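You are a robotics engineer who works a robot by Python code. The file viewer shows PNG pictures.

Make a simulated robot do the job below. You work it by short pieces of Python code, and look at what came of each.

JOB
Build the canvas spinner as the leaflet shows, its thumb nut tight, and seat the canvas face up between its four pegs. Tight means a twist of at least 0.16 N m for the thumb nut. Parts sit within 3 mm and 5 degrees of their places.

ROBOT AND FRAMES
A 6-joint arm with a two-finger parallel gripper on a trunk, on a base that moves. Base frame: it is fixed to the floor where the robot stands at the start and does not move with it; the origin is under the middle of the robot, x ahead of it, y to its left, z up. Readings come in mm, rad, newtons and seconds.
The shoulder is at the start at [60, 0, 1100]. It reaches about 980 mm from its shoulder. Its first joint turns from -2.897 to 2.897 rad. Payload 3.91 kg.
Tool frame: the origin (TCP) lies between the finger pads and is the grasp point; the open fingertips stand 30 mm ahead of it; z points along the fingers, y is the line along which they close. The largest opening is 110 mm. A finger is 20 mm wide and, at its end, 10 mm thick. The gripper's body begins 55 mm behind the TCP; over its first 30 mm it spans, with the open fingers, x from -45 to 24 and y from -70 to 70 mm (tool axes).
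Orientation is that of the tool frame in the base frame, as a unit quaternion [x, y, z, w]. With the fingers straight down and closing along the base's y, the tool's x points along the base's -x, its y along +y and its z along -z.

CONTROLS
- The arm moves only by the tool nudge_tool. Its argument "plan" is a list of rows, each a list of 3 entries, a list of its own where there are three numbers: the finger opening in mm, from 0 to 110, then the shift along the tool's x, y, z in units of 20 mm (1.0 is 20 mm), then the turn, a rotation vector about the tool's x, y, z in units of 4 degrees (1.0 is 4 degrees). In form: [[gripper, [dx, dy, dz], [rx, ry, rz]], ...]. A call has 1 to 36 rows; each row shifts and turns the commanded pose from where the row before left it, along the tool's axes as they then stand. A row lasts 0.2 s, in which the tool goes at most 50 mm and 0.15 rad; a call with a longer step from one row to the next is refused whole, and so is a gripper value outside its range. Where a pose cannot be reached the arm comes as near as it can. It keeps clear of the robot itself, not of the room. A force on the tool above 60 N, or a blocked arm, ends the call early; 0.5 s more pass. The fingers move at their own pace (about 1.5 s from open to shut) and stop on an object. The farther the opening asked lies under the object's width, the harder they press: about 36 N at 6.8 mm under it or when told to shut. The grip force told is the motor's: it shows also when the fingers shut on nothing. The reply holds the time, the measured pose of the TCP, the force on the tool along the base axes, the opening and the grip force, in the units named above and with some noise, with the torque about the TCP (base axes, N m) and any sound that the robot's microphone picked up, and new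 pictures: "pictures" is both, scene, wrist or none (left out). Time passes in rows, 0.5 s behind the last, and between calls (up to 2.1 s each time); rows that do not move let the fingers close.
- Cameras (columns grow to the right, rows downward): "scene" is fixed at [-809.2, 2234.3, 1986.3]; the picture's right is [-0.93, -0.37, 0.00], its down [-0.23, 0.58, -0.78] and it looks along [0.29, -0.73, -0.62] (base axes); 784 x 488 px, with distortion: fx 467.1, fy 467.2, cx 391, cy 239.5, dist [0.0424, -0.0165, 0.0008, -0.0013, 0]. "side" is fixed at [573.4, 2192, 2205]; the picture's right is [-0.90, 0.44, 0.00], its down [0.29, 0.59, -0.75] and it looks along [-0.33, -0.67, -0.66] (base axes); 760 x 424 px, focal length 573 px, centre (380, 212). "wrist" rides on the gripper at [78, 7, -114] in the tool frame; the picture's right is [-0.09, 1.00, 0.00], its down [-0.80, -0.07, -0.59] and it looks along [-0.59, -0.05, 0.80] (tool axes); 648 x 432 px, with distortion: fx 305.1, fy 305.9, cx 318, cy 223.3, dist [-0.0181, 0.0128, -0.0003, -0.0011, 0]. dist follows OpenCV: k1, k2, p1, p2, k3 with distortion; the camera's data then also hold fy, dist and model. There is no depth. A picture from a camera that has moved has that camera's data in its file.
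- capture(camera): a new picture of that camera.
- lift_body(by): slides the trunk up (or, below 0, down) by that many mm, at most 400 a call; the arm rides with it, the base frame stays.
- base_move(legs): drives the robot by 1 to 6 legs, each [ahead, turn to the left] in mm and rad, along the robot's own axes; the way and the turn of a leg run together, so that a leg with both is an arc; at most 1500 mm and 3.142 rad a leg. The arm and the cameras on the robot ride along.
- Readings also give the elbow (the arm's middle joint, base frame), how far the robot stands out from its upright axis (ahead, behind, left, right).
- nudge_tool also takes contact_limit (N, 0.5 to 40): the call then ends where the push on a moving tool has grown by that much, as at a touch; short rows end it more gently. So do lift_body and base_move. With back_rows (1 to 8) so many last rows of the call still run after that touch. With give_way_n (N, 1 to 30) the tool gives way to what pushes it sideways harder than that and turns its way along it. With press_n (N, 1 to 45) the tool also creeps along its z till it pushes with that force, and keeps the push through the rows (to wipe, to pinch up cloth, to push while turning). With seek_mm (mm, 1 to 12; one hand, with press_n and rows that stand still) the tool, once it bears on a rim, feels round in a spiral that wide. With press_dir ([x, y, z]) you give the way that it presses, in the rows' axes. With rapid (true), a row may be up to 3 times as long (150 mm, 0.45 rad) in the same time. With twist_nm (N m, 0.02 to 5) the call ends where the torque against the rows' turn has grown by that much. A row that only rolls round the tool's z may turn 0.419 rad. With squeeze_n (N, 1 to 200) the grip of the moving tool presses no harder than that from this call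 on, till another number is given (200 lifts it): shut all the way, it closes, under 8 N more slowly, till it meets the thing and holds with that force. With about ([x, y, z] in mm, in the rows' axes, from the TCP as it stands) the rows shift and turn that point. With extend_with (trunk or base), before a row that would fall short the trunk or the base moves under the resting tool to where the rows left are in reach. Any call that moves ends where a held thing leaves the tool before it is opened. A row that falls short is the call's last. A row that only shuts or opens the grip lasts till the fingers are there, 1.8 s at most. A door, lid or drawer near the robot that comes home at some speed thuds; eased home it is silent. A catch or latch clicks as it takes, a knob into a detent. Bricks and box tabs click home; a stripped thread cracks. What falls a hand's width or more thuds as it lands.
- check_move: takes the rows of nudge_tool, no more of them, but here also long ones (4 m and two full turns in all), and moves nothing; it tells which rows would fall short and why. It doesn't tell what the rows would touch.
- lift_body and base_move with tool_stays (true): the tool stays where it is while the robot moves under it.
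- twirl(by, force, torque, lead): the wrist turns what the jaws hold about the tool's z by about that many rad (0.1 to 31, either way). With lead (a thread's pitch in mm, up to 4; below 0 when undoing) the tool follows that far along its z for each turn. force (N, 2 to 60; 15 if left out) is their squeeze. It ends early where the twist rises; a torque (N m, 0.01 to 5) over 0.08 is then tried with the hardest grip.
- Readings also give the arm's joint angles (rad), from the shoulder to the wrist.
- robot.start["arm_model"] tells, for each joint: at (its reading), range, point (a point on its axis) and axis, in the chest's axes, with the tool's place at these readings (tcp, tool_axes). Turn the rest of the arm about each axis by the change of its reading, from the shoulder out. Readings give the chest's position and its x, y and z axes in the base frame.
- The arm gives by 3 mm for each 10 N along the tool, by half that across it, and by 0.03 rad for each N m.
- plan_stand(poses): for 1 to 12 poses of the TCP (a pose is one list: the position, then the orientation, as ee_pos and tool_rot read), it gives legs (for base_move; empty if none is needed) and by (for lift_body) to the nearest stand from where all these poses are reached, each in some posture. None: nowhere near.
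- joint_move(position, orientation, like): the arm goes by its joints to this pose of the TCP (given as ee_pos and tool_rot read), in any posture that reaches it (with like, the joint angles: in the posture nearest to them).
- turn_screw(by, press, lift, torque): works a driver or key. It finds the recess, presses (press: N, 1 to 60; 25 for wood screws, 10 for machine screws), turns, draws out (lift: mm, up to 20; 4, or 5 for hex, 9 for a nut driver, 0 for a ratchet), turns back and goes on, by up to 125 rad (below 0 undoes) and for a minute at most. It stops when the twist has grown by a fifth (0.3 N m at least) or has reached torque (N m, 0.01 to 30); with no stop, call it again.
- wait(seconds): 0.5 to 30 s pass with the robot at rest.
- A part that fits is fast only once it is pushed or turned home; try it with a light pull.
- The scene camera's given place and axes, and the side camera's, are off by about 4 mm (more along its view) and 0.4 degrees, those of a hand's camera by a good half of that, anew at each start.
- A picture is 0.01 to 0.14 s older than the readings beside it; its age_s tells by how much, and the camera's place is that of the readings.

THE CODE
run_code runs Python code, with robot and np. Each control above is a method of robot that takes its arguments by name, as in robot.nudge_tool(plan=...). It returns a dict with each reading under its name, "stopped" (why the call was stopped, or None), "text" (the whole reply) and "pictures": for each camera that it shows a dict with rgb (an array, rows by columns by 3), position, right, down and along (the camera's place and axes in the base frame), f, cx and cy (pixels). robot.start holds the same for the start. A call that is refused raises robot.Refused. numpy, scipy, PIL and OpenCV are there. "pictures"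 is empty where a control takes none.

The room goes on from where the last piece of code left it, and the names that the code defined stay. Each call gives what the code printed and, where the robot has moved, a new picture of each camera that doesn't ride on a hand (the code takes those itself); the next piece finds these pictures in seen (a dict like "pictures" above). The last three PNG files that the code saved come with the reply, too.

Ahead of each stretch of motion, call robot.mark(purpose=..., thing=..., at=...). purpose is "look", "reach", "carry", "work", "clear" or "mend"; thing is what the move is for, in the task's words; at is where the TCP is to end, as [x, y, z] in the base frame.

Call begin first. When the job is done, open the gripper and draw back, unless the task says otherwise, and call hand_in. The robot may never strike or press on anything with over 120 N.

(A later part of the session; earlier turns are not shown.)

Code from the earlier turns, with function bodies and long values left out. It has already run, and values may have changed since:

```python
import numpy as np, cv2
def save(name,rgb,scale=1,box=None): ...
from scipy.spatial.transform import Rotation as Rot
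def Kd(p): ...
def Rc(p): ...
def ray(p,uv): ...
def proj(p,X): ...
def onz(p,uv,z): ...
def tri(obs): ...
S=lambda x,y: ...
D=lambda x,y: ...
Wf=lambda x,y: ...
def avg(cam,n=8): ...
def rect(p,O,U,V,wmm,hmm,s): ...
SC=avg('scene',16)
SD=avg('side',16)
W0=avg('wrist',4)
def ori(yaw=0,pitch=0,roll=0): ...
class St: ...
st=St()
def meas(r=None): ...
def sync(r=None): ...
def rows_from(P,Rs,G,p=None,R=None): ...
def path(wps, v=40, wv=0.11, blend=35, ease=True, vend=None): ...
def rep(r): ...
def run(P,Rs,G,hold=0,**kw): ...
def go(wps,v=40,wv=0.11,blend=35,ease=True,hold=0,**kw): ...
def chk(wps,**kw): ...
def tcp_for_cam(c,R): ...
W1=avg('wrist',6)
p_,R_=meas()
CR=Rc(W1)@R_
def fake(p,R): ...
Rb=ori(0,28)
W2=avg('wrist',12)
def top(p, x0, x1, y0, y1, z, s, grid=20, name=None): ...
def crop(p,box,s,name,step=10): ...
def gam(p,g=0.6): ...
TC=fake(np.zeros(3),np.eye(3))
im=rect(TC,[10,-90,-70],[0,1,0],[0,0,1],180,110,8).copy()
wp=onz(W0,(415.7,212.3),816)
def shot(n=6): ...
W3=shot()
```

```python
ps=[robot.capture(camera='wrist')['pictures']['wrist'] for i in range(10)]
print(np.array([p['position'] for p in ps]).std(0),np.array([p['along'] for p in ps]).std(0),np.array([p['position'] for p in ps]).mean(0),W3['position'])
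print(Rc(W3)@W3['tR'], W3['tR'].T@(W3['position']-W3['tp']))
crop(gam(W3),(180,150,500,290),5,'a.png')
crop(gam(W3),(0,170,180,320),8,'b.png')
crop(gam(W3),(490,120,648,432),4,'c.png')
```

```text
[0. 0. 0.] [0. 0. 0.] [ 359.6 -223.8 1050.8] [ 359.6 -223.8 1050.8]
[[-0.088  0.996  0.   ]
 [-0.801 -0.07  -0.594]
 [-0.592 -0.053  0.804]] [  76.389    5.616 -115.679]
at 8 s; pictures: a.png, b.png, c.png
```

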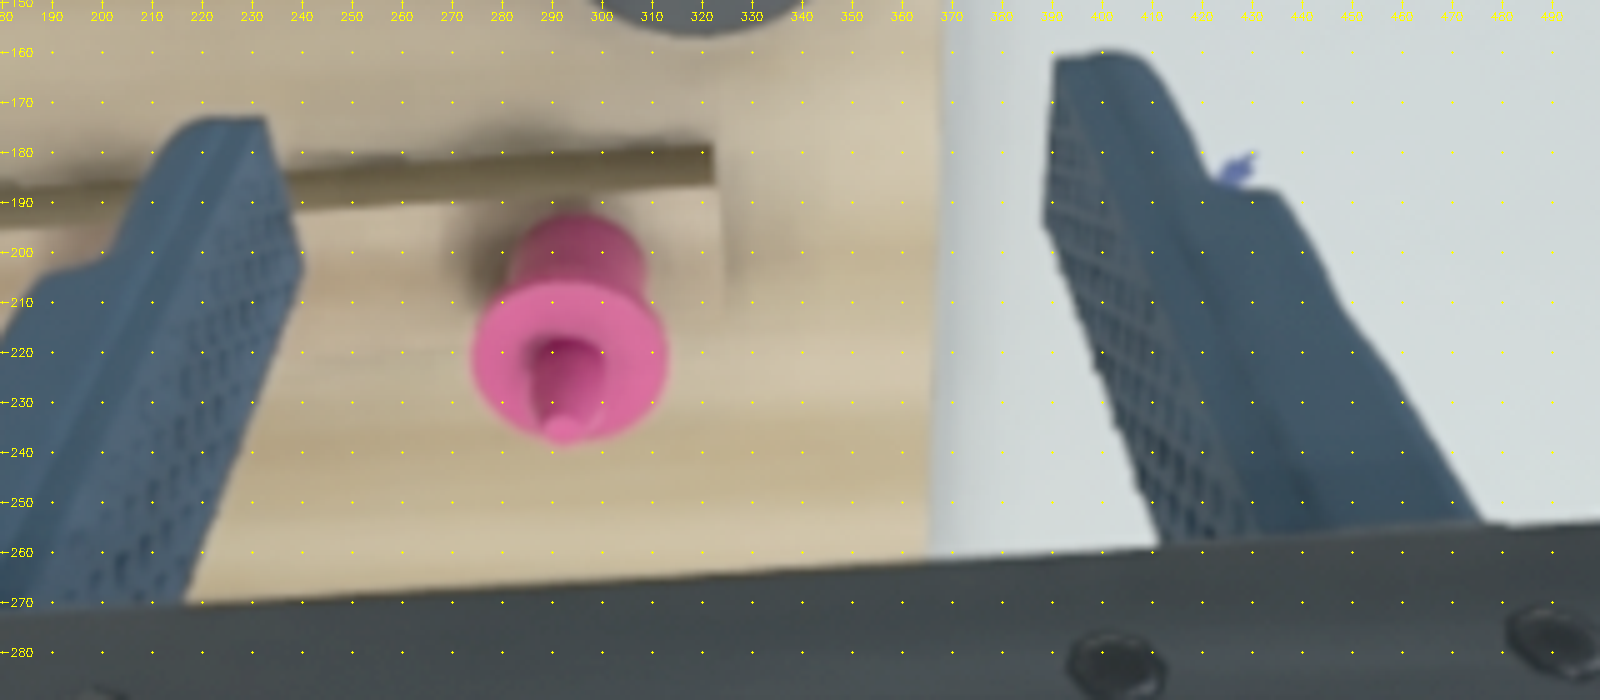

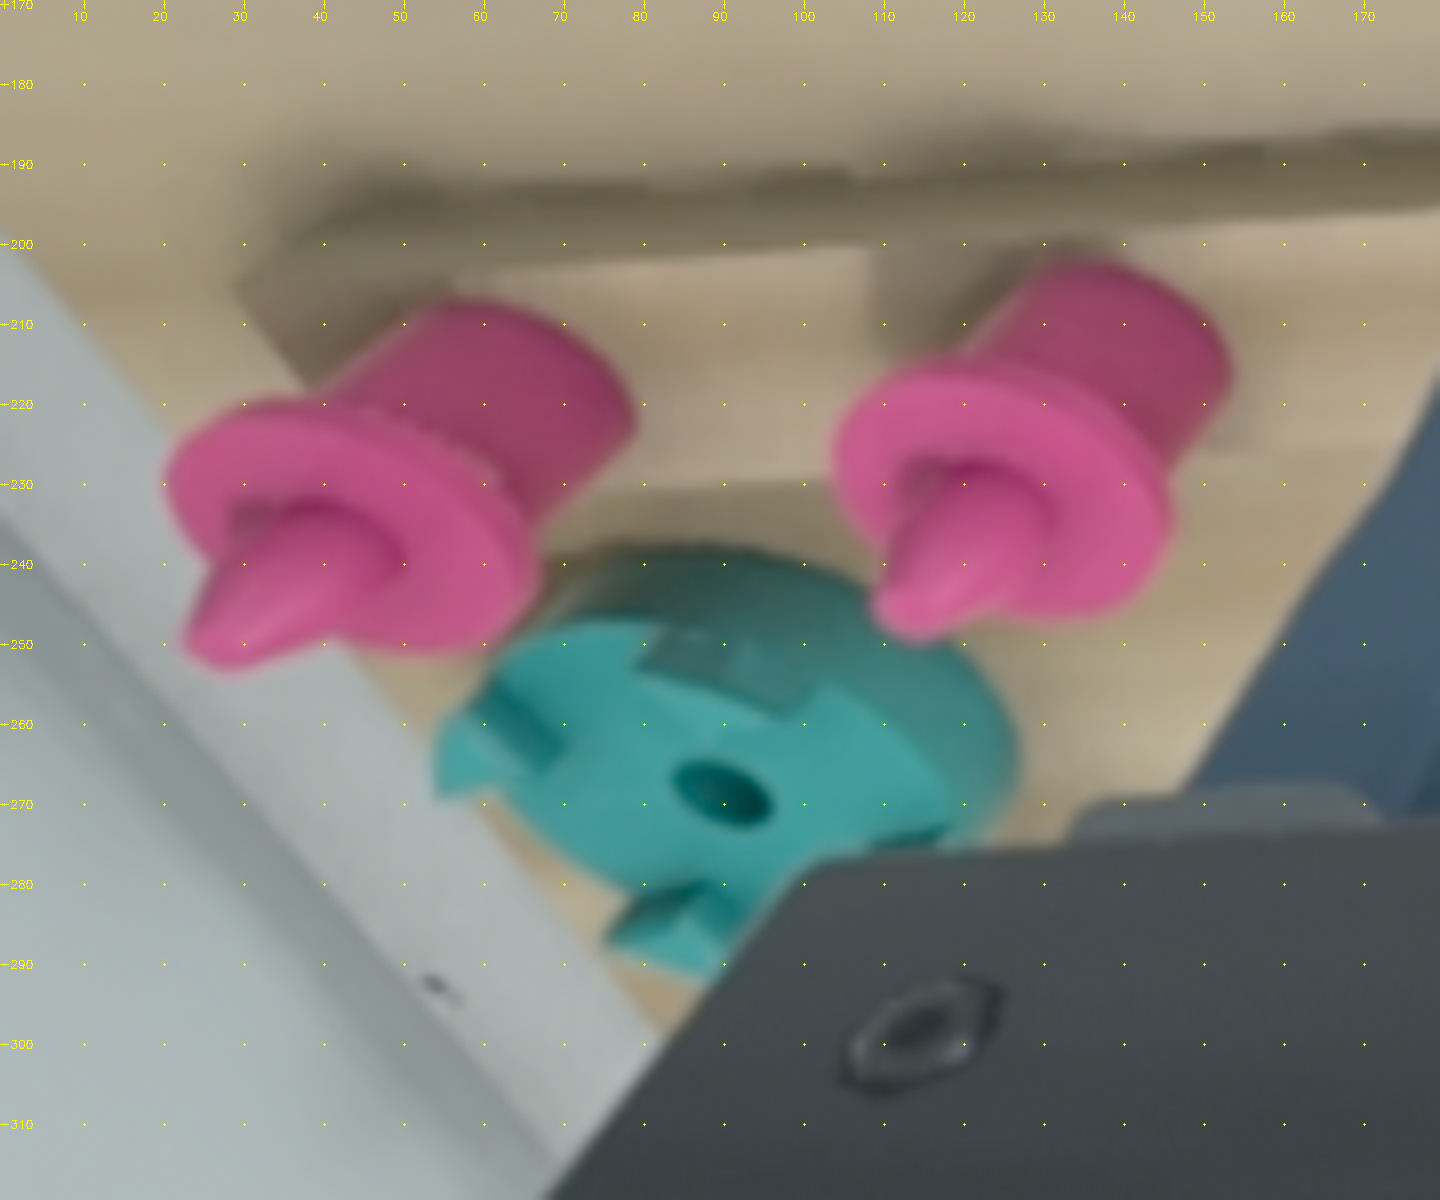

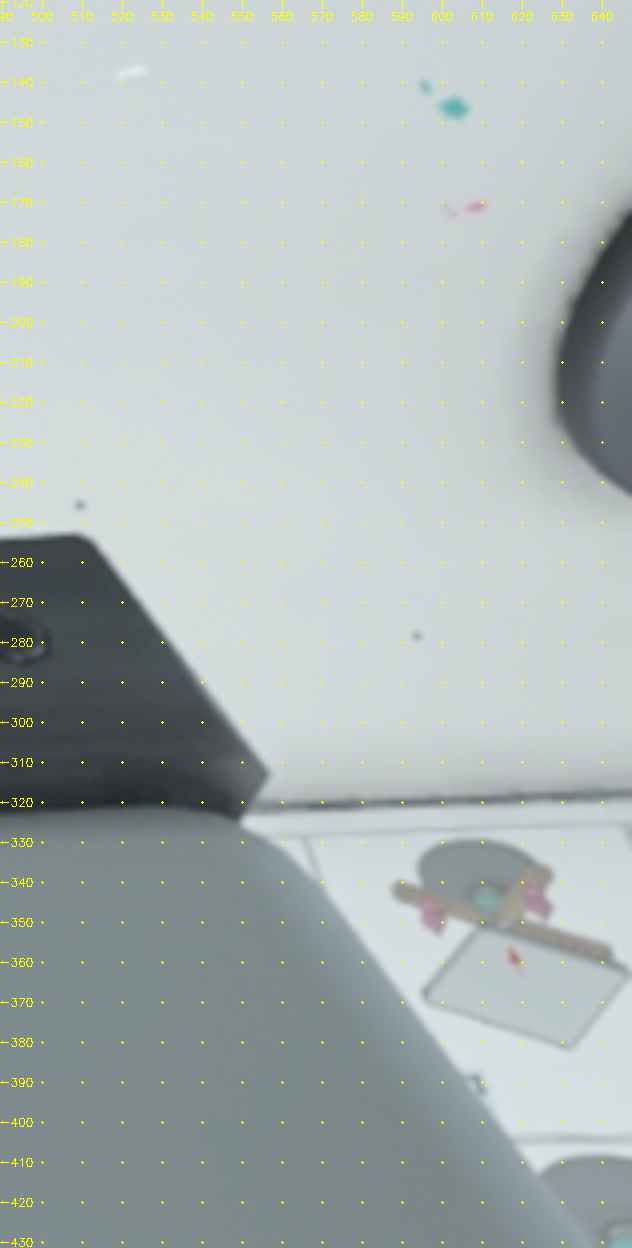

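```python
for i in range(2):
    r=robot.wait(seconds=0.5); c=robot.capture(camera='wrist')['pictures']['wrist']; p,R=meas(r)
    print(r['t'],p,r['tool_rot'],r['width'],r['joint angles'],r['chest position'],c['position'],c['along'],R.T@(c['position']-p))
st.last=r
crop(gam(W0),(470,180,648,432),5,'a.png')
crop(gam(W1),(460,50,648,432),4,'b.png')
crop(gam(W2),(230,0,570,230),4,'c.png')
```

```text
8.7 [ 436.1 -228.8  935. ] [-0.001, 1.0, 0.002, 0.0] 76.2 [0.548, 0.476, 0.0, 2.122, 0.005, 0.545, -0.553] [-1.1, -0.2, 1100.1] [ 359.7 -223.8 1050.6] [ 0.592 -0.048 -0.805] [  76.389    5.615 -115.579]
9.2 [ 436.1 -228.8  935. ] [-0.001, 1.0, 0.002, 0.0] 76.2 [0.548, 0.476, 0.0, 2.122, 0.005, 0.545, -0.553] [-1.1, -0.2, 1100.1] [ 359.7 -223.8 1050.7] [ 0.592 -0.048 -0.804] [  76.389    5.616 -115.679]
at 9 s; pictures: scene, side, a.png, b.png, c.png
```

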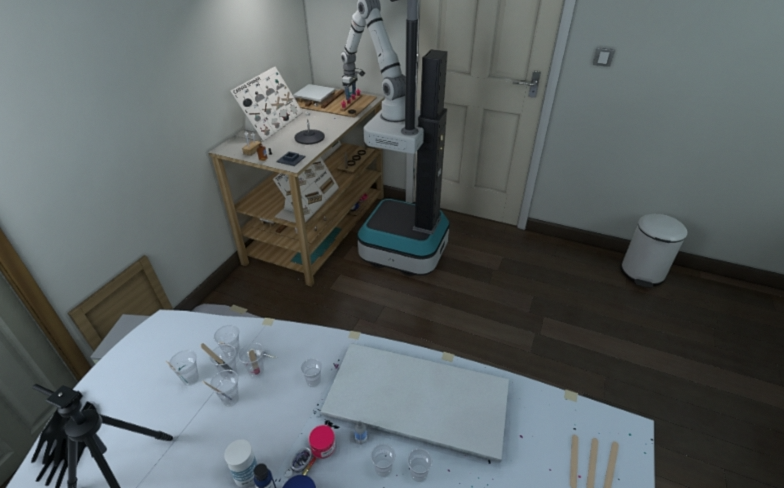

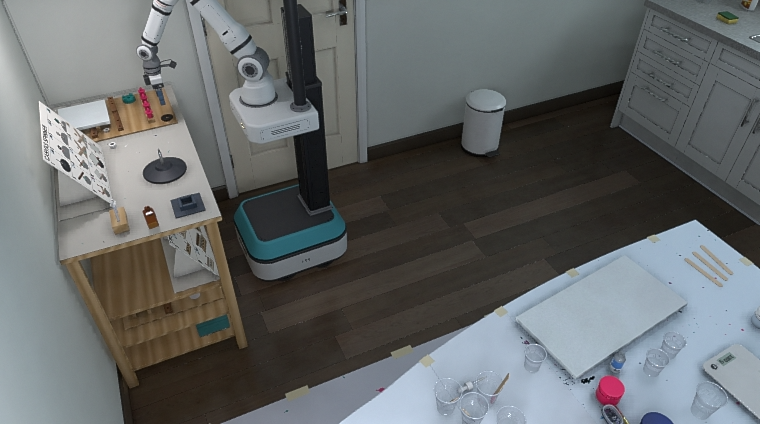

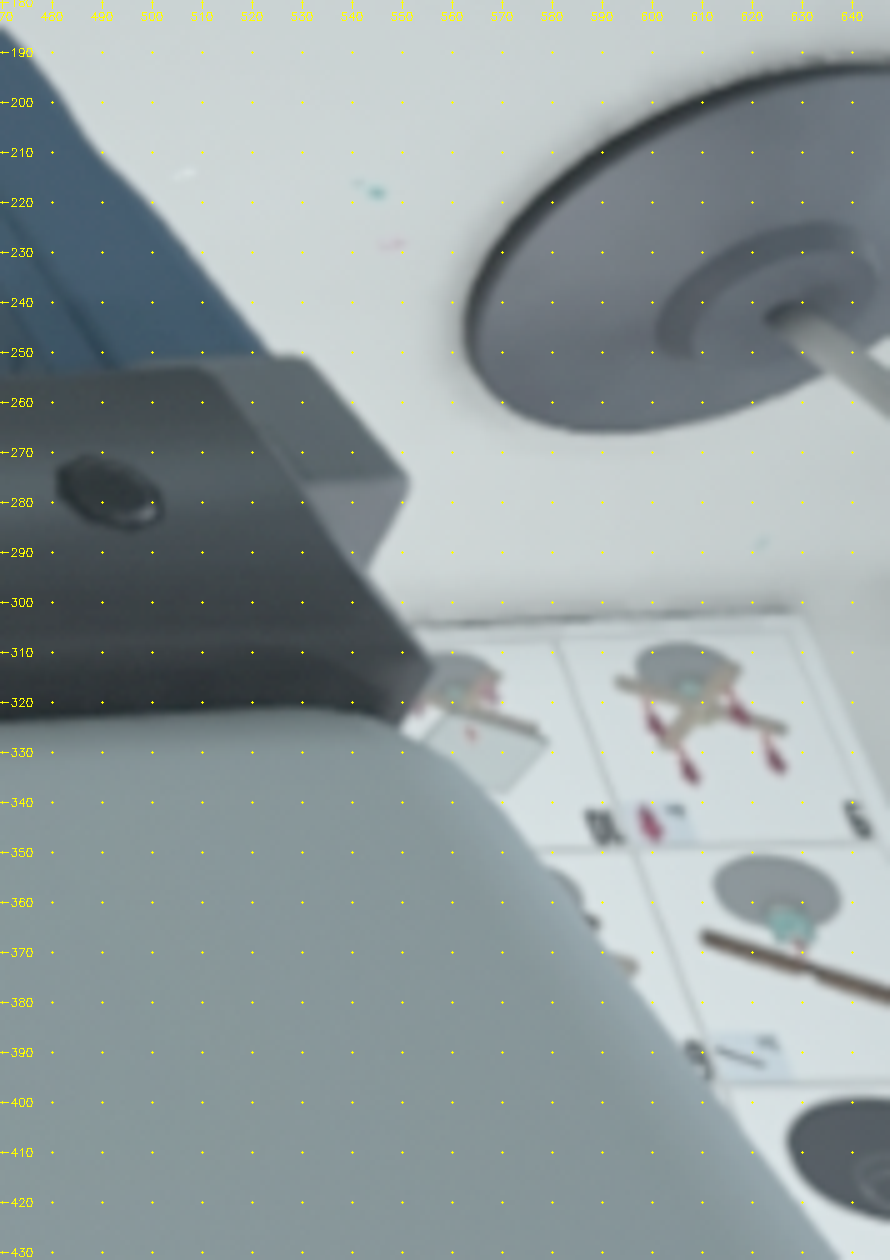

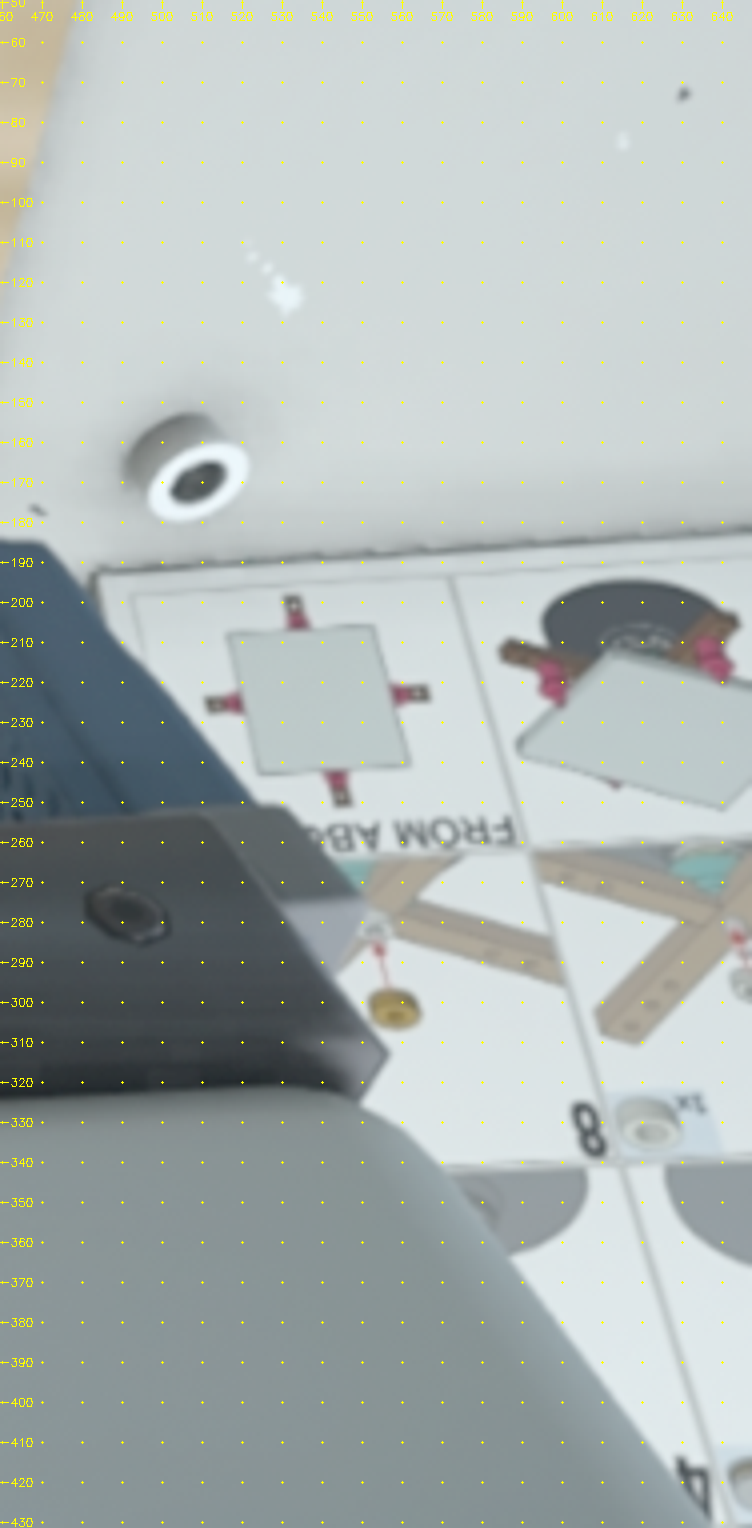

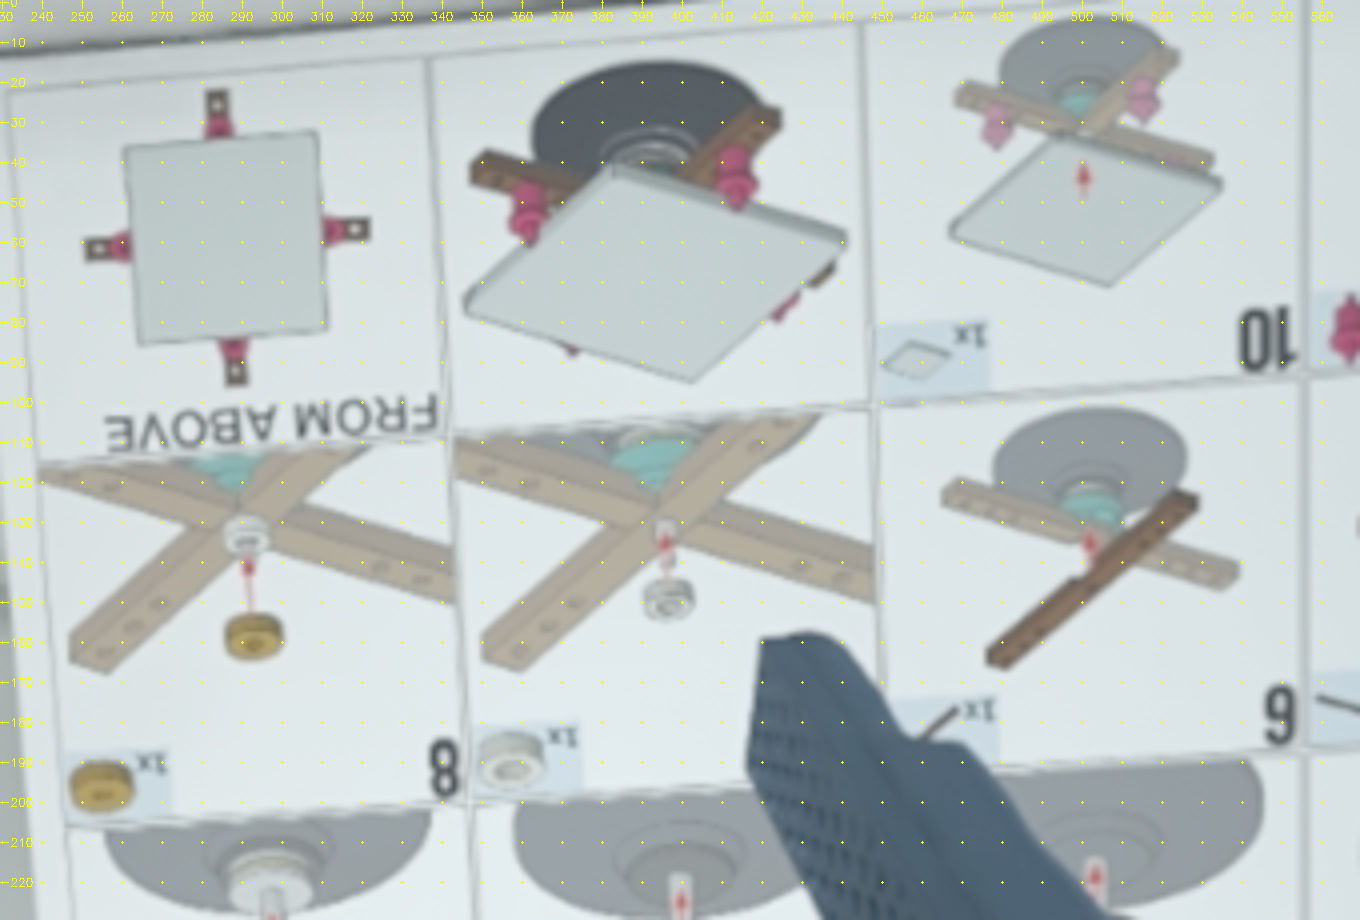

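```python
from scipy.optimize import least_squares
V={'0':W0,'1':W1,'2':W2,'3':W3}
PTS={
'teal':{'0':(545,218.1),'3':(603,146.5)},
'whitespot':{'0':(506.5,214.4),'3':(522.3,137.4)},
'pinkspot':{'0':(549.3,228.2),'3':(608.6,171.2)},
'dark1':{'1':(630.4,72.9),'3':(509.5,245.9)},
'dark2':{'1':(117.5,147.3),'3':(53.8,292.6)},
'hubhole':{'1':(167.3,96.5),'3':(89.9,268.7)},
'washer':{'0':(415.9,212.6),'3':(319.2,123.1)},
'bar2':{'1':(413,217.5),'2':(131.3,53.3)},
'bar2c':{'1':(424,222.5),'2':(153.5,62)},
'L1':{'1':(532.7,200.8),'2':(283.7,25.6)},
'L2':{'1':(513.6,225.6),'2':(254.2,61.5)},
'L3':{'1':(564.2,222.8),'2':(318.3,56.8)},
'L4':{'1':(545,248.7),'2':(288.4,92.2)},
'L5':{'1':(558,301.6),'2':(292.9,158.5)},
'L6':{'1':(615.2,340.3),'2':(347.3,200.3)},
'L7':{'1':(572.2,193.5),'2':(336.5,14)},
'L8':{'2':(500.4,44.3),'3':(618,359),'0':(563.8,326.3)},
'L9':{'2':(506.5,70.8),'3':(632,381.5),'0':(570.3,338.2)},
'L10':{'2':(555.5,93.7),'0':(595.7,349.2)},
'L11':{'2':(555.6,187.6),'0':(613,396.3)},
'peg2':{'1':(328.7,7.9)},
'pegtip1':{'3':(292,235.6)},
}
# finger features (tool frame, picture)
FING=[((-10,-38.1,30),(240.3,203.3)),((-10,38.1,30),(388.2,193.8)),((10,-38.1,30),(232.6,173)),((10,38.1,30),(390.3,161.3))]
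W3b=shot(8); crop(gam(W3b),(190,155,450,280),6,'a.png')
crop(gam(W1),(100,130,140,165),16,'b.png')
def corr(p,x):
    q=dict(p); R=Rc(p); M=Rot.from_rotvec(x[3:6]).as_matrix()@R
    q['position']=np.array(p['position'])+R.T@x[:3]; q['right'],q['down'],q['along']=M; return q
for k,o in PTS.items():
    if len(o)>1: print(k,*tri([(V[v],uv) for v,uv in o.items()]))
```

```text
teal [481.481  11.691 803.816] [array([0.2, 0.1]), array([-0.4, -0.2])]
whitespot [467.778 -59.535 802.593] [array([0.4, 0.1]), array([-0.8, -0. ])]
pinkspot [506.72   28.636 803.002] [array([0.2, 0.1]), array([-0.4, -0.2])]
dark1 [591.578 -33.948 802.432] [array([-0.9, -0.4]), array([0.7, 0.5])]
dark2 [ 620.097 -567.88   801.319] [array([-1.2, -0.6]), array([1.2, 0.4])]
hubhole [ 561.859 -474.504  826.834] [array([-0.9, -0.6]), array([0.9, 0.4])]
washer [ 436.135 -229.111  820.057] [array([ 0.3, -0.3]), array([-0.6,  0.7])]
bar2 [ 741.583 -228.056  826.161] [array([ 0.1, -0.4]), array([0. , 0.6])]
bar2c [ 752.881 -212.209  825.776] [array([ 0.1, -0.3]), array([0. , 0.4])]
L1 [735.345 -75.644 818.674] [array([ 0.2, -0.4]), array([-0.1,  0.7])]
L2 [ 749.923 -106.709  845.307] [array([ 0.1, -0.5]), array([-0.1,  0.8])]
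L3 [751.145 -45.103 845.922] [array([ 0.1, -0.4]), array([-0.1,  0.6])]
L4 [765.777 -76.279 872.467] [array([ 0.1, -0.5]), array([-0.1,  0.7])]
L5 [797.376 -77.103 926.49 ] [array([ 0. , -0.3]), array([-0. ,  0.3])]
L6 [820.305 -27.03  964.76 ] [array([-0. , -0.4]), array([-0. ,  0.4])]
L7 [732.866 -25.052 813.547] [array([ 0.2, -0.4]), array([-0.1,  0.7])]
L8 [758.464 126.099 844.112] [array([-2.3,  1.3]), array([ 0.2, -0.1]), array([ 0.9, -0.2])]
L9 [770.021 130.301 866.408] [array([-2.4,  1.2]), array([ 0.1, -0.1]), array([ 1. , -0.2])]
L10 [783.566 175.579 886.735] [array([-3. ,  0.8]), array([ 1.4, -0.1])]
L11 [836.87  181.173 958.772] [array([-3.2,  0.5]), array([ 1.6, -0.1])]
at 9 s; pictures: a.png, b.png
```

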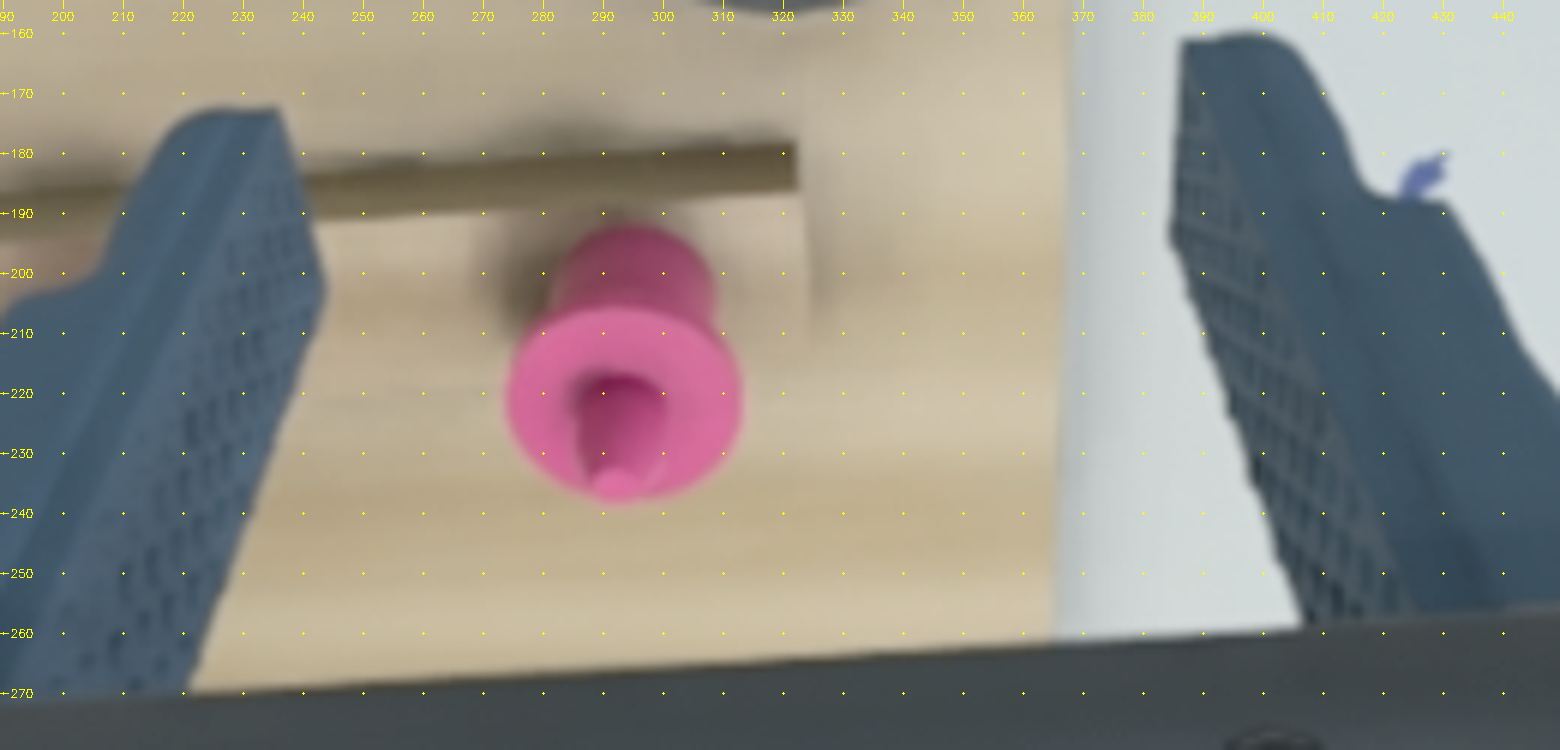

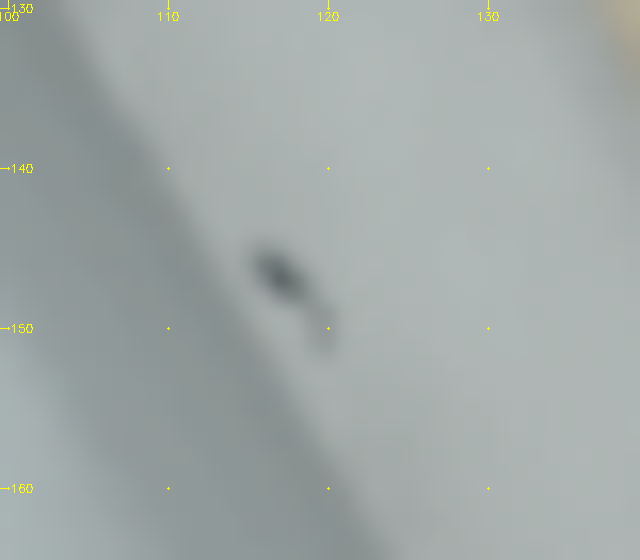

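```python
PTS['dark2']['1']=(117.1,146.8)
FING=[((-10,-38.1,30),(244,202.7)),((-10,38.1,30),(384.2,194)),((10,-38.1,30),(236,172.3)),((10,38.1,30),(386.4,161.2))]
FL=[((-10,-38.1),(220.8,269.5)),((-10,38.1),(406.5,258.5))]
def setp(W,p,q=None,R=None): W['tp']=np.array(p,float); W['tR']=Rot.from_quat(q).as_matrix() if q is not None else R
setp(W0,[205.3,-377.2,1135.2],[0,1,0,-0.001]); setp(W1,[554.8,-336.7,1006.7],[0.001,0.998,0.001,0.07]); setp(W2,p_,R=R_)
for k,W in V.items(): print(k,W['tR'].T@(W['position']-W['tp']),np.degrees(Rot.from_matrix(Rc(W)@W['tR']@CR.T).as_rotvec()))
CRN=Rot.from_matrix([Rc(W)@W['tR'] for W in V.values()]).mean().as_matrix(); CAMN=np.array([77.6,6.6,-114.4])
def camfrom(tp,tR,cp=CAMN,cr=CRN):
    q={k:W1[k] for k in('f','fy','cx','cy','dist')}; q['position']=np.array(tp)+tR@cp; q['right'],q['down'],q['along']=cr@tR.T; return q
TABLE=['teal','whitespot','pinkspot','dark1','dark2']
def BA(mode,sp=0.4,sr=0.04,verbose=True):
    keys=list(V); names=[k for k,o in PTS.items() if len(o)>1]
    base={k:(V[k] if mode=='cam' else camfrom(V[k]['tp'],V[k]['tR'])) for k in keys}
    X0=np.array([tri([(base[v],uv) for v,uv in PTS[n].items()])[0] for n in names])
    def unpack(x): return x[:6],x[6],x[7:7+6*len(keys)].reshape(-1,6),x[7+6*len(keys):].reshape(-1,3)
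    def f(x):
        m,zt,d,X=unpack(x); cams={k:corr(corr(base[k],m),d[i]) for i,k in enumerate(keys)}; res=[]
        for n,P in zip(names,X):
            for v,uv in PTS[n].items(): res+=list((proj(cams[v],P)[0]-uv)/0.3)
        n1=len(res)
        for n,P in zip(names,X):
            if n in TABLE: res.append((P[2]-zt)/0.1)
        tc=corr(camfrom(np.zeros(3),np.eye(3)),m)
        n2=len(res)
        for P,uv in FING: res+=list((proj(tc,P)[0]-uv)/1.0)
        for (a,b),uv in FL:
            A,B=proj(tc,[(a,b,-20),(a,b,-35)]); t=(B-A)/np.linalg.norm(B-A); e=np.array(uv)-A; res.append((t[0]*e[1]-t[1]*e[0])/0.7)
        n3=len(res)
        res+=list(m[:3]/2.5)+list(m[3:]/np.radians(.3))+list((d[:,:3]/sp).ravel())+list((d[:,3:]/np.radians(sr)).ravel())
        f.n=(n1,n2,n3); return np.array(res)
    s=least_squares(f,np.r_[np.zeros(6),803,np.zeros(6*len(keys)),X0.ravel()],x_scale=np.r_[[1]*3,[.003]*3,1,np.tile([1,1,1,.003,.003,.003],len(keys)),np.ones(X0.size)])
    m,zt,d,X=unpack(s.x); n1,n2,n3=f.n
    C=np.linalg.inv(s.jac.T@s.jac); sg=np.sqrt(np.diag(C))
    print(mode,'cost',round(s.cost,1),'px rms',np.sqrt(np.mean(s.fun[:n1]**2))*.3,'mount',m[:3],np.degrees(m[3:]),'sd',sg[:3],np.degrees(sg[3:6]),'table',zt,sg[6])
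    print(' fing',s.fun[n2:n3]); 
    if verbose: print(np.c_[d[:,:3],np.degrees(d[:,3:])])
    return m,zt,dict(zip(keys,d)),dict(zip(names,X))
ba=BA('cam'); bb=BA('ee')
```

```text
0 [  77.83     6.2   -115.045] [0.052 0.036 0.078]
1 [  77.568    6.047 -114.638] [0. 0. 0.]
2 [ -16.911  295.53  -103.825] [19.938 -1.362 -0.866]
3 [  76.389    5.616 -115.679] [-0.088  0.08   0.109]
cam cost 69.6 px rms 0.12929862933814437 mount [  2.371 -14.862   2.77 ] [-0.401 -0.056 -0.041] sd [0.258 0.41  0.671] [0.108 0.077 0.073] table 786.7699544977838 1.2115613107962886
 fing [-0.666  0.161  0.378 -1.92  -2.536 -1.259  0.419 -2.678  4.596 -2.931]
[[ 0.329  0.473 -0.317  0.064 -0.068 -0.01 ]
 [-1.036 -0.146 -0.011 -0.006  0.107 -0.   ]
 [ 0.319 -0.418 -0.702 -0.05  -0.015 -0.02 ]
 [ 0.389  0.378  0.732  0.013 -0.024  0.014]]
ee cost 53433.3 px rms 6.379479718325031 mount [22.751 33.851 -2.464] [-14.875   8.474 -13.442] sd [0.26  0.603 0.817] [0.102 0.083 0.102] table 874.9792764141876 1.3377815297503235
 fing [  6.28   17.555 -14.624 -17.082  -1.054  19.181 -27.23  -17.076  11.611   9.271]
[[  7.91    5.324   7.949  -0.718  -0.217  -1.375]
 [-33.864 -35.468  -8.733  -0.588   2.204   0.953]
 [ 56.89   23.152  -5.707   0.701  -3.301  -0.509]
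 [-30.599   8.333   5.705   0.321   1.405   0.427]]
at 9 s; pictures: none, as the robot has not moved
```

```python
setp(W2,[679.6,-46.4,1047.5],R=Rot.from_rotvec(np.radians([0.03,-0.13,-0.11])).as_matrix()@Rb)
for k,W in V.items(): print(k,W['tR'].T@(W['position']-W['tp']),np.degrees(Rot.from_matrix(Rc(W)@W['tR']@CR.T).as_rotvec()))
CRN=Rot.from_matrix([Rc(W)@W['tR'] for W in V.values()]).mean().as_matrix(); print(CRN)
def camfrom(tp,tR,cp=None,cr=None):
    cp=CAMN if cp is None else cp; cr=CRN if cr is None else cr
    q={k:W1[k] for k in('f','fy','cx','cy','dist')}; q['position']=np.array(tp)+tR@cp; q['right'],q['down'],q['along']=cr@tR.T; return q
ba=BA('cam'); bb=BA('ee')
for k,v in ba[3].items(): print(k,v,bb[3][k])
```

```text
0 [  77.83     6.2   -115.045] [0.052 0.036 0.078]
1 [  77.568    6.047 -114.638] [0. 0. 0.]
2 [  76.953    4.8   -114.844] [-0.097  0.017  0.094]
3 [  76.389    5.616 -115.679] [-0.088  0.08   0.109]
[[-0.088  0.996 -0.001]
 [-0.801 -0.071 -0.595]
 [-0.593 -0.052  0.804]]
cam cost 15.0 px rms 0.09503264579174778 mount [ 2.916 -2.215  2.286] [ 0.039 -0.182  0.189] sd [0.257 0.414 0.696] [0.108 0.077 0.073] table 797.4430123893359 1.2169931031016026
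 fing [ 0.72   1.27  -0.144 -0.037 -0.081 -1.156 -0.578 -1.606  1.277 -1.002]
[[ 0.133  0.034 -0.059  0.016 -0.027  0.023]
 [-0.546  0.132 -0.004  0.012  0.053 -0.008]
 [ 0.083 -0.401 -0.192 -0.034  0.003 -0.015]
 [ 0.323  0.284  0.061  0.011 -0.029 -0.001]]
ee cost 18.3 px rms 0.11050069880826002 mount [ 2.86  -2.272  2.063] [ 0.078 -0.2    0.241] sd [0.257 0.414 0.698] [0.108 0.077 0.072] table 795.7639606473195 1.2198807078452147
 fing [ 0.828  1.126 -0.202 -0.035  0.077 -1.26  -0.602 -1.546  1.382 -1.203]
[[ 0.183 -0.078 -0.216  0.022 -0.052  0.028]
 [-0.399  0.11   0.004  0.01   0.043 -0.031]
 [ 0.058 -0.531 -0.23  -0.041  0.001 -0.006]
 [ 0.147  0.546  0.18   0.017  0.008  0.009]]
teal [482.687  19.729 797.442] [482.307  21.397 795.764]
whitespot [468.44  -53.27  797.442] [468.052 -51.861 795.765]
pinkspot [507.745  36.255 797.439] [507.456  38.029 795.761]
dark1 [592.316 -28.446 797.451] [592.304 -26.845 795.774]
dark2 [ 622.336 -565.21   797.442] [ 623.24  -566.023  795.756]
hubhole [ 564.116 -472.148  822.446] [ 564.844 -472.845  820.311]
washer [ 435.706 -224.763  818.001] [ 434.774 -223.961  817.72 ]
bar2 [ 743.104 -224.607  822.783] [ 743.578 -223.638  821.551]
bar2c [ 754.37  -208.681  822.446] [ 754.875 -207.654  821.208]
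L1 [735.967 -72.086 815.466] [736.393 -70.609 814.   ]
L2 [ 750.666 -103.046  842.107] [ 751.109 -101.657  840.798]
L3 [751.539 -41.472 842.847] [751.969 -39.864 841.465]
L4 [766.278 -72.522 869.384] [766.728 -71.003 868.153]
L5 [797.794 -73.159 923.553] [798.277 -71.598 922.543]
L6 [820.109 -23.099 961.946] [820.638 -21.318 961.01 ]
L7 [733.223 -21.545 810.417] [733.63  -19.892 808.872]
L8 [756.493 130.343 842.387] [756.476 132.207 841.436]
L9 [767.78  134.495 864.74 ] [767.681 136.325 863.895]
L10 [782.842 181.343 883.587] [783.898 184.384 881.616]
L11 [836.058 187.473 955.631] [840.172 192.906 952.637]
at 9 s; pictures: none, as the robot has not moved
```

```python
MOUNT=ba[0].copy()
def cal(p): return corr(p,MOUNT)
def toolof(p):
    R=Rc(p).T@CRN; return np.array(p['position'])-R@CAMN,R
print(toolof(W3b)[0],st.p)
def move_to(p,R=None,g=None,**kw):
    # aim in the camera's frame: the present offset between command and true pose is taken off
    return go([(np.array(p,float)-st.off,R,g)],**kw)
def shot(n=6):
    p=avg('wrist',n); p['tp'],p['tR']=meas(); p['w']=st.last['width']; p['T'],p['TR']=toolof(p); st.off=p['T']-st.p
    print('tool',p['T'],'off',st.off,'rot off',np.degrees(Rot.from_matrix(p['TR']@st.R.T).as_rotvec())); return p
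def path(wps,v=40,wv=0.11,blend=35,ease=True,_old=path):
    P,Rs,G=_old(wps,v,wv,blend,ease)
    gs=[w[2] for w in wps if len(w)>2 and w[2] is not None]
    g=gs[-1] if gs else st.g
    return P,Rs,[g]*len(P)
st.off=toolof(W3b)[0]-st.p
r=move_to([437,-225,866],ori(0,0),v=25)
W4=shot(); save('w.png',gam(W4)['rgb'],2)
```

```text
[ 437.217 -229.917  936.217] [ 438.963 -228.65   935.   ]
t 10.7 stop None pos [ 437.4 -224.2  862.3] err [-1.3 -0.5 -2.5] rot err deg [0.23 0.   0.11] F [0.3, 0.8, 0.2] T [-0.01, 0.04, 0.04] w 76.2 gf 0.1
   {"joints allow a turn about the tool's z of": [3.491, -2.443]}
tool [ 436.904 -224.329  863.82 ] off [-1.842 -0.596 -0.963] rot off [0.067 0.054 0.101]
at 11 s; pictures: scene, side, w.png
```

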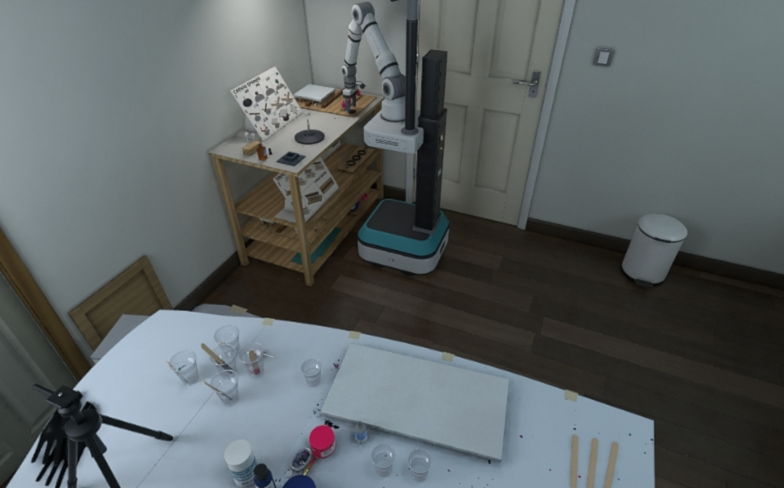

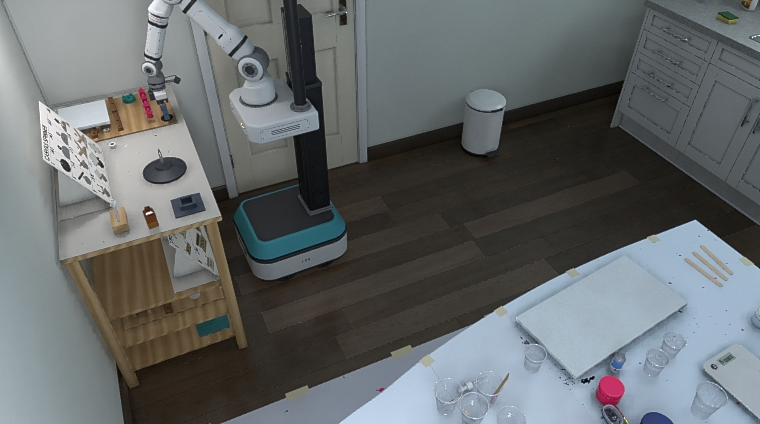

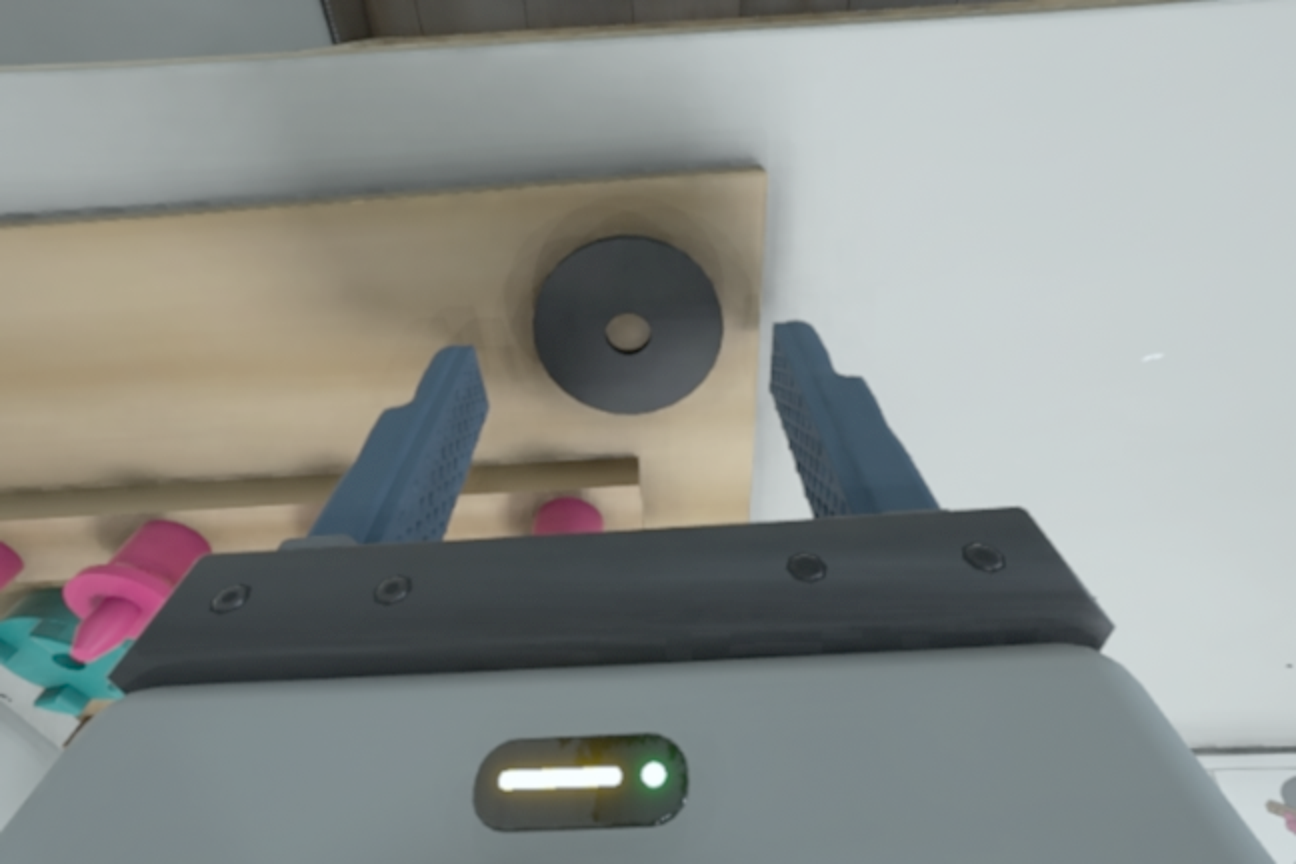

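```python
from scipy.ndimage import map_coordinates,gaussian_filter
def edges(p,uv,nrm,k=3,sign=0,thr=2.0):
    im=p.get('_g')
    if im is None: im=p['_g']=gaussian_filter(p['rgbf'],(0.6,0.6,0))
    ts=np.arange(-k-.5,k+.51,.25); Q=uv[:,None]+ts[None,:,None]*nrm[:,None]
    pr=np.stack([map_coordinates(im[...,c],[Q[...,1],Q[...,0]],order=1,mode='nearest') for c in range(3)],-1)
    d=pr[:,4:]-pr[:,:-4]; g=np.linalg.norm(d,axis=-1) if sign==0 else sign*d.sum(-1)/1.73
    tt=ts[2:-2]; i=g.argmax(1); ok=(i>0)&(i<len(tt)-1)&(g.max(1)>thr)&(uv[:,0]>2)&(uv[:,0]<645)&(uv[:,1]>2)&(uv[:,1]<429)
    out=np.zeros(len(uv))
    for j in np.where(ok)[0]:
        lo,hi=max(0,i[j]-4),min(len(tt),i[j]+5); wv=np.clip(g[j,lo:hi]-.6*g[j,i[j]],0,None); out[j]=(wv*tt[lo:hi]).sum()/wv.sum()
    return uv+out[:,None]*nrm,ok
def arc(p,c,r,a0,a1,n=24,R=None):
    # angles in degrees from the direction away from the camera; 0 = far side, 180 = near side
    c=np.array(c,float); R=np.eye(3) if R is None else R
    d=R.T@(c-p['position']); b=np.arctan2(d[1],d[0]); a=b+np.radians(np.linspace(a0,a1,n))
    return c+r*np.c_[np.cos(a),np.sin(a),0*a]@R.T
def seg(a,b,n=16): return np.linspace(np.array(a,float),np.array(b,float),n)
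def fit(model,x0,ks=(4,2.5,1.5),prior=None,show=None,s=6,thr=2.0):
    # model(x) -> list of (picture, points3d[, sign])
    x=np.array(x0,float)
    for k in ks:
        T=[]
        for it in model(x):
            p,P=it[:2]; uv=proj(p,P); t=np.gradient(uv,axis=0); t/=np.linalg.norm(t,axis=1)[:,None]+1e-9; nr=np.c_[t[:,1],-t[:,0]]
            e,ok=edges(p,uv,nr,k,it[2] if len(it)>2 else 0,thr); T.append((e,nr,ok))
        def f(x):
            res=[(((proj(it[0],it[1])-e)*nr).sum(1))[ok]/.3 for it,(e,nr,ok) in zip(model(x),T)]
            if prior is not None: res.append((x-np.array(x0,float))/np.array(prior,float))
            return np.concatenate(res)
        sol=least_squares(f,x,loss='soft_l1'); x=sol.x
    sd=np.sqrt(np.diag(np.linalg.pinv(sol.jac.T@sol.jac)))
    print('fit',x,'sd',sd,'med px',round(np.median(abs(sol.fun))*.3,2),'n',len(sol.fun))
    if show:
        ims=[];items=model(x);seenp=[]
        for it in items:
            if not any(it[0] is q for q in seenp): seenp.append(it[0])
        for p in seenp:
            U=np.vstack([proj(p,it[1]) for it in items if it[0] is p]); lo=np.clip(U.min(0)-14,0,[640,424]).astype(int); hi=np.clip(U.max(0)+14,8,[648,432]).astype(int)
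            ss=int(max(2,min(12,700/(hi-lo).max() if len(seenp)>1 else 1200/(hi-lo).max())))
            im=crop(gam(p),(*lo,*hi),ss,None,step=20)
            for u in U: cv2.circle(im,tuple(((u-lo+.5)*ss).astype(int).tolist()),1,(255,0,0),-1)
            ims.append(im)
        H=max(i.shape[0] for i in ims); save(show,np.hstack([np.pad(i,((0,H-i.shape[0]),(0,4),(0,0))) for i in ims]))
    return x
C0,C1,C2,C3,C4=map(cal,(W0,W1,W2,W3b,W4))
def m_washer(views):
    def m(x):
        out=[]
        for p in views:
            out+=[(p,arc(p,x[:3],x[3],-80,80)),(p,arc(p,x[:3]-[0,0,x[4]],x[3],100,260)),(p,arc(p,x[:3],x[5],110,250,10)),(p,arc(p,x[:3]-[0,0,x[4]],x[5],-60,60,10))]
        return out
    return m
xw=fit(m_washer([C3,C4]),[436,-225,818,26,3,6],show='a.png')
print(tri([(C3,(369.7,61.5)),(C4,(382,85.5))]))
crop(gam(W4),(250,70,400,250),6,'b.png');crop(gam(W3b),(250,40,400,200),6,'c.png')
```

```text
fit [ 437.588 -223.865  813.279   27.859    2.546    6.23 ] sd [0.263 0.057 0.586 0.116 0.414 0.099] med px 0.29 n 113
(array([ 397.359, -186.205,  811.57 ]), [array([ 1. , -0.7]), array([-1.4,  0.9])])
at 11 s; pictures: a.png, b.png, c.png
```

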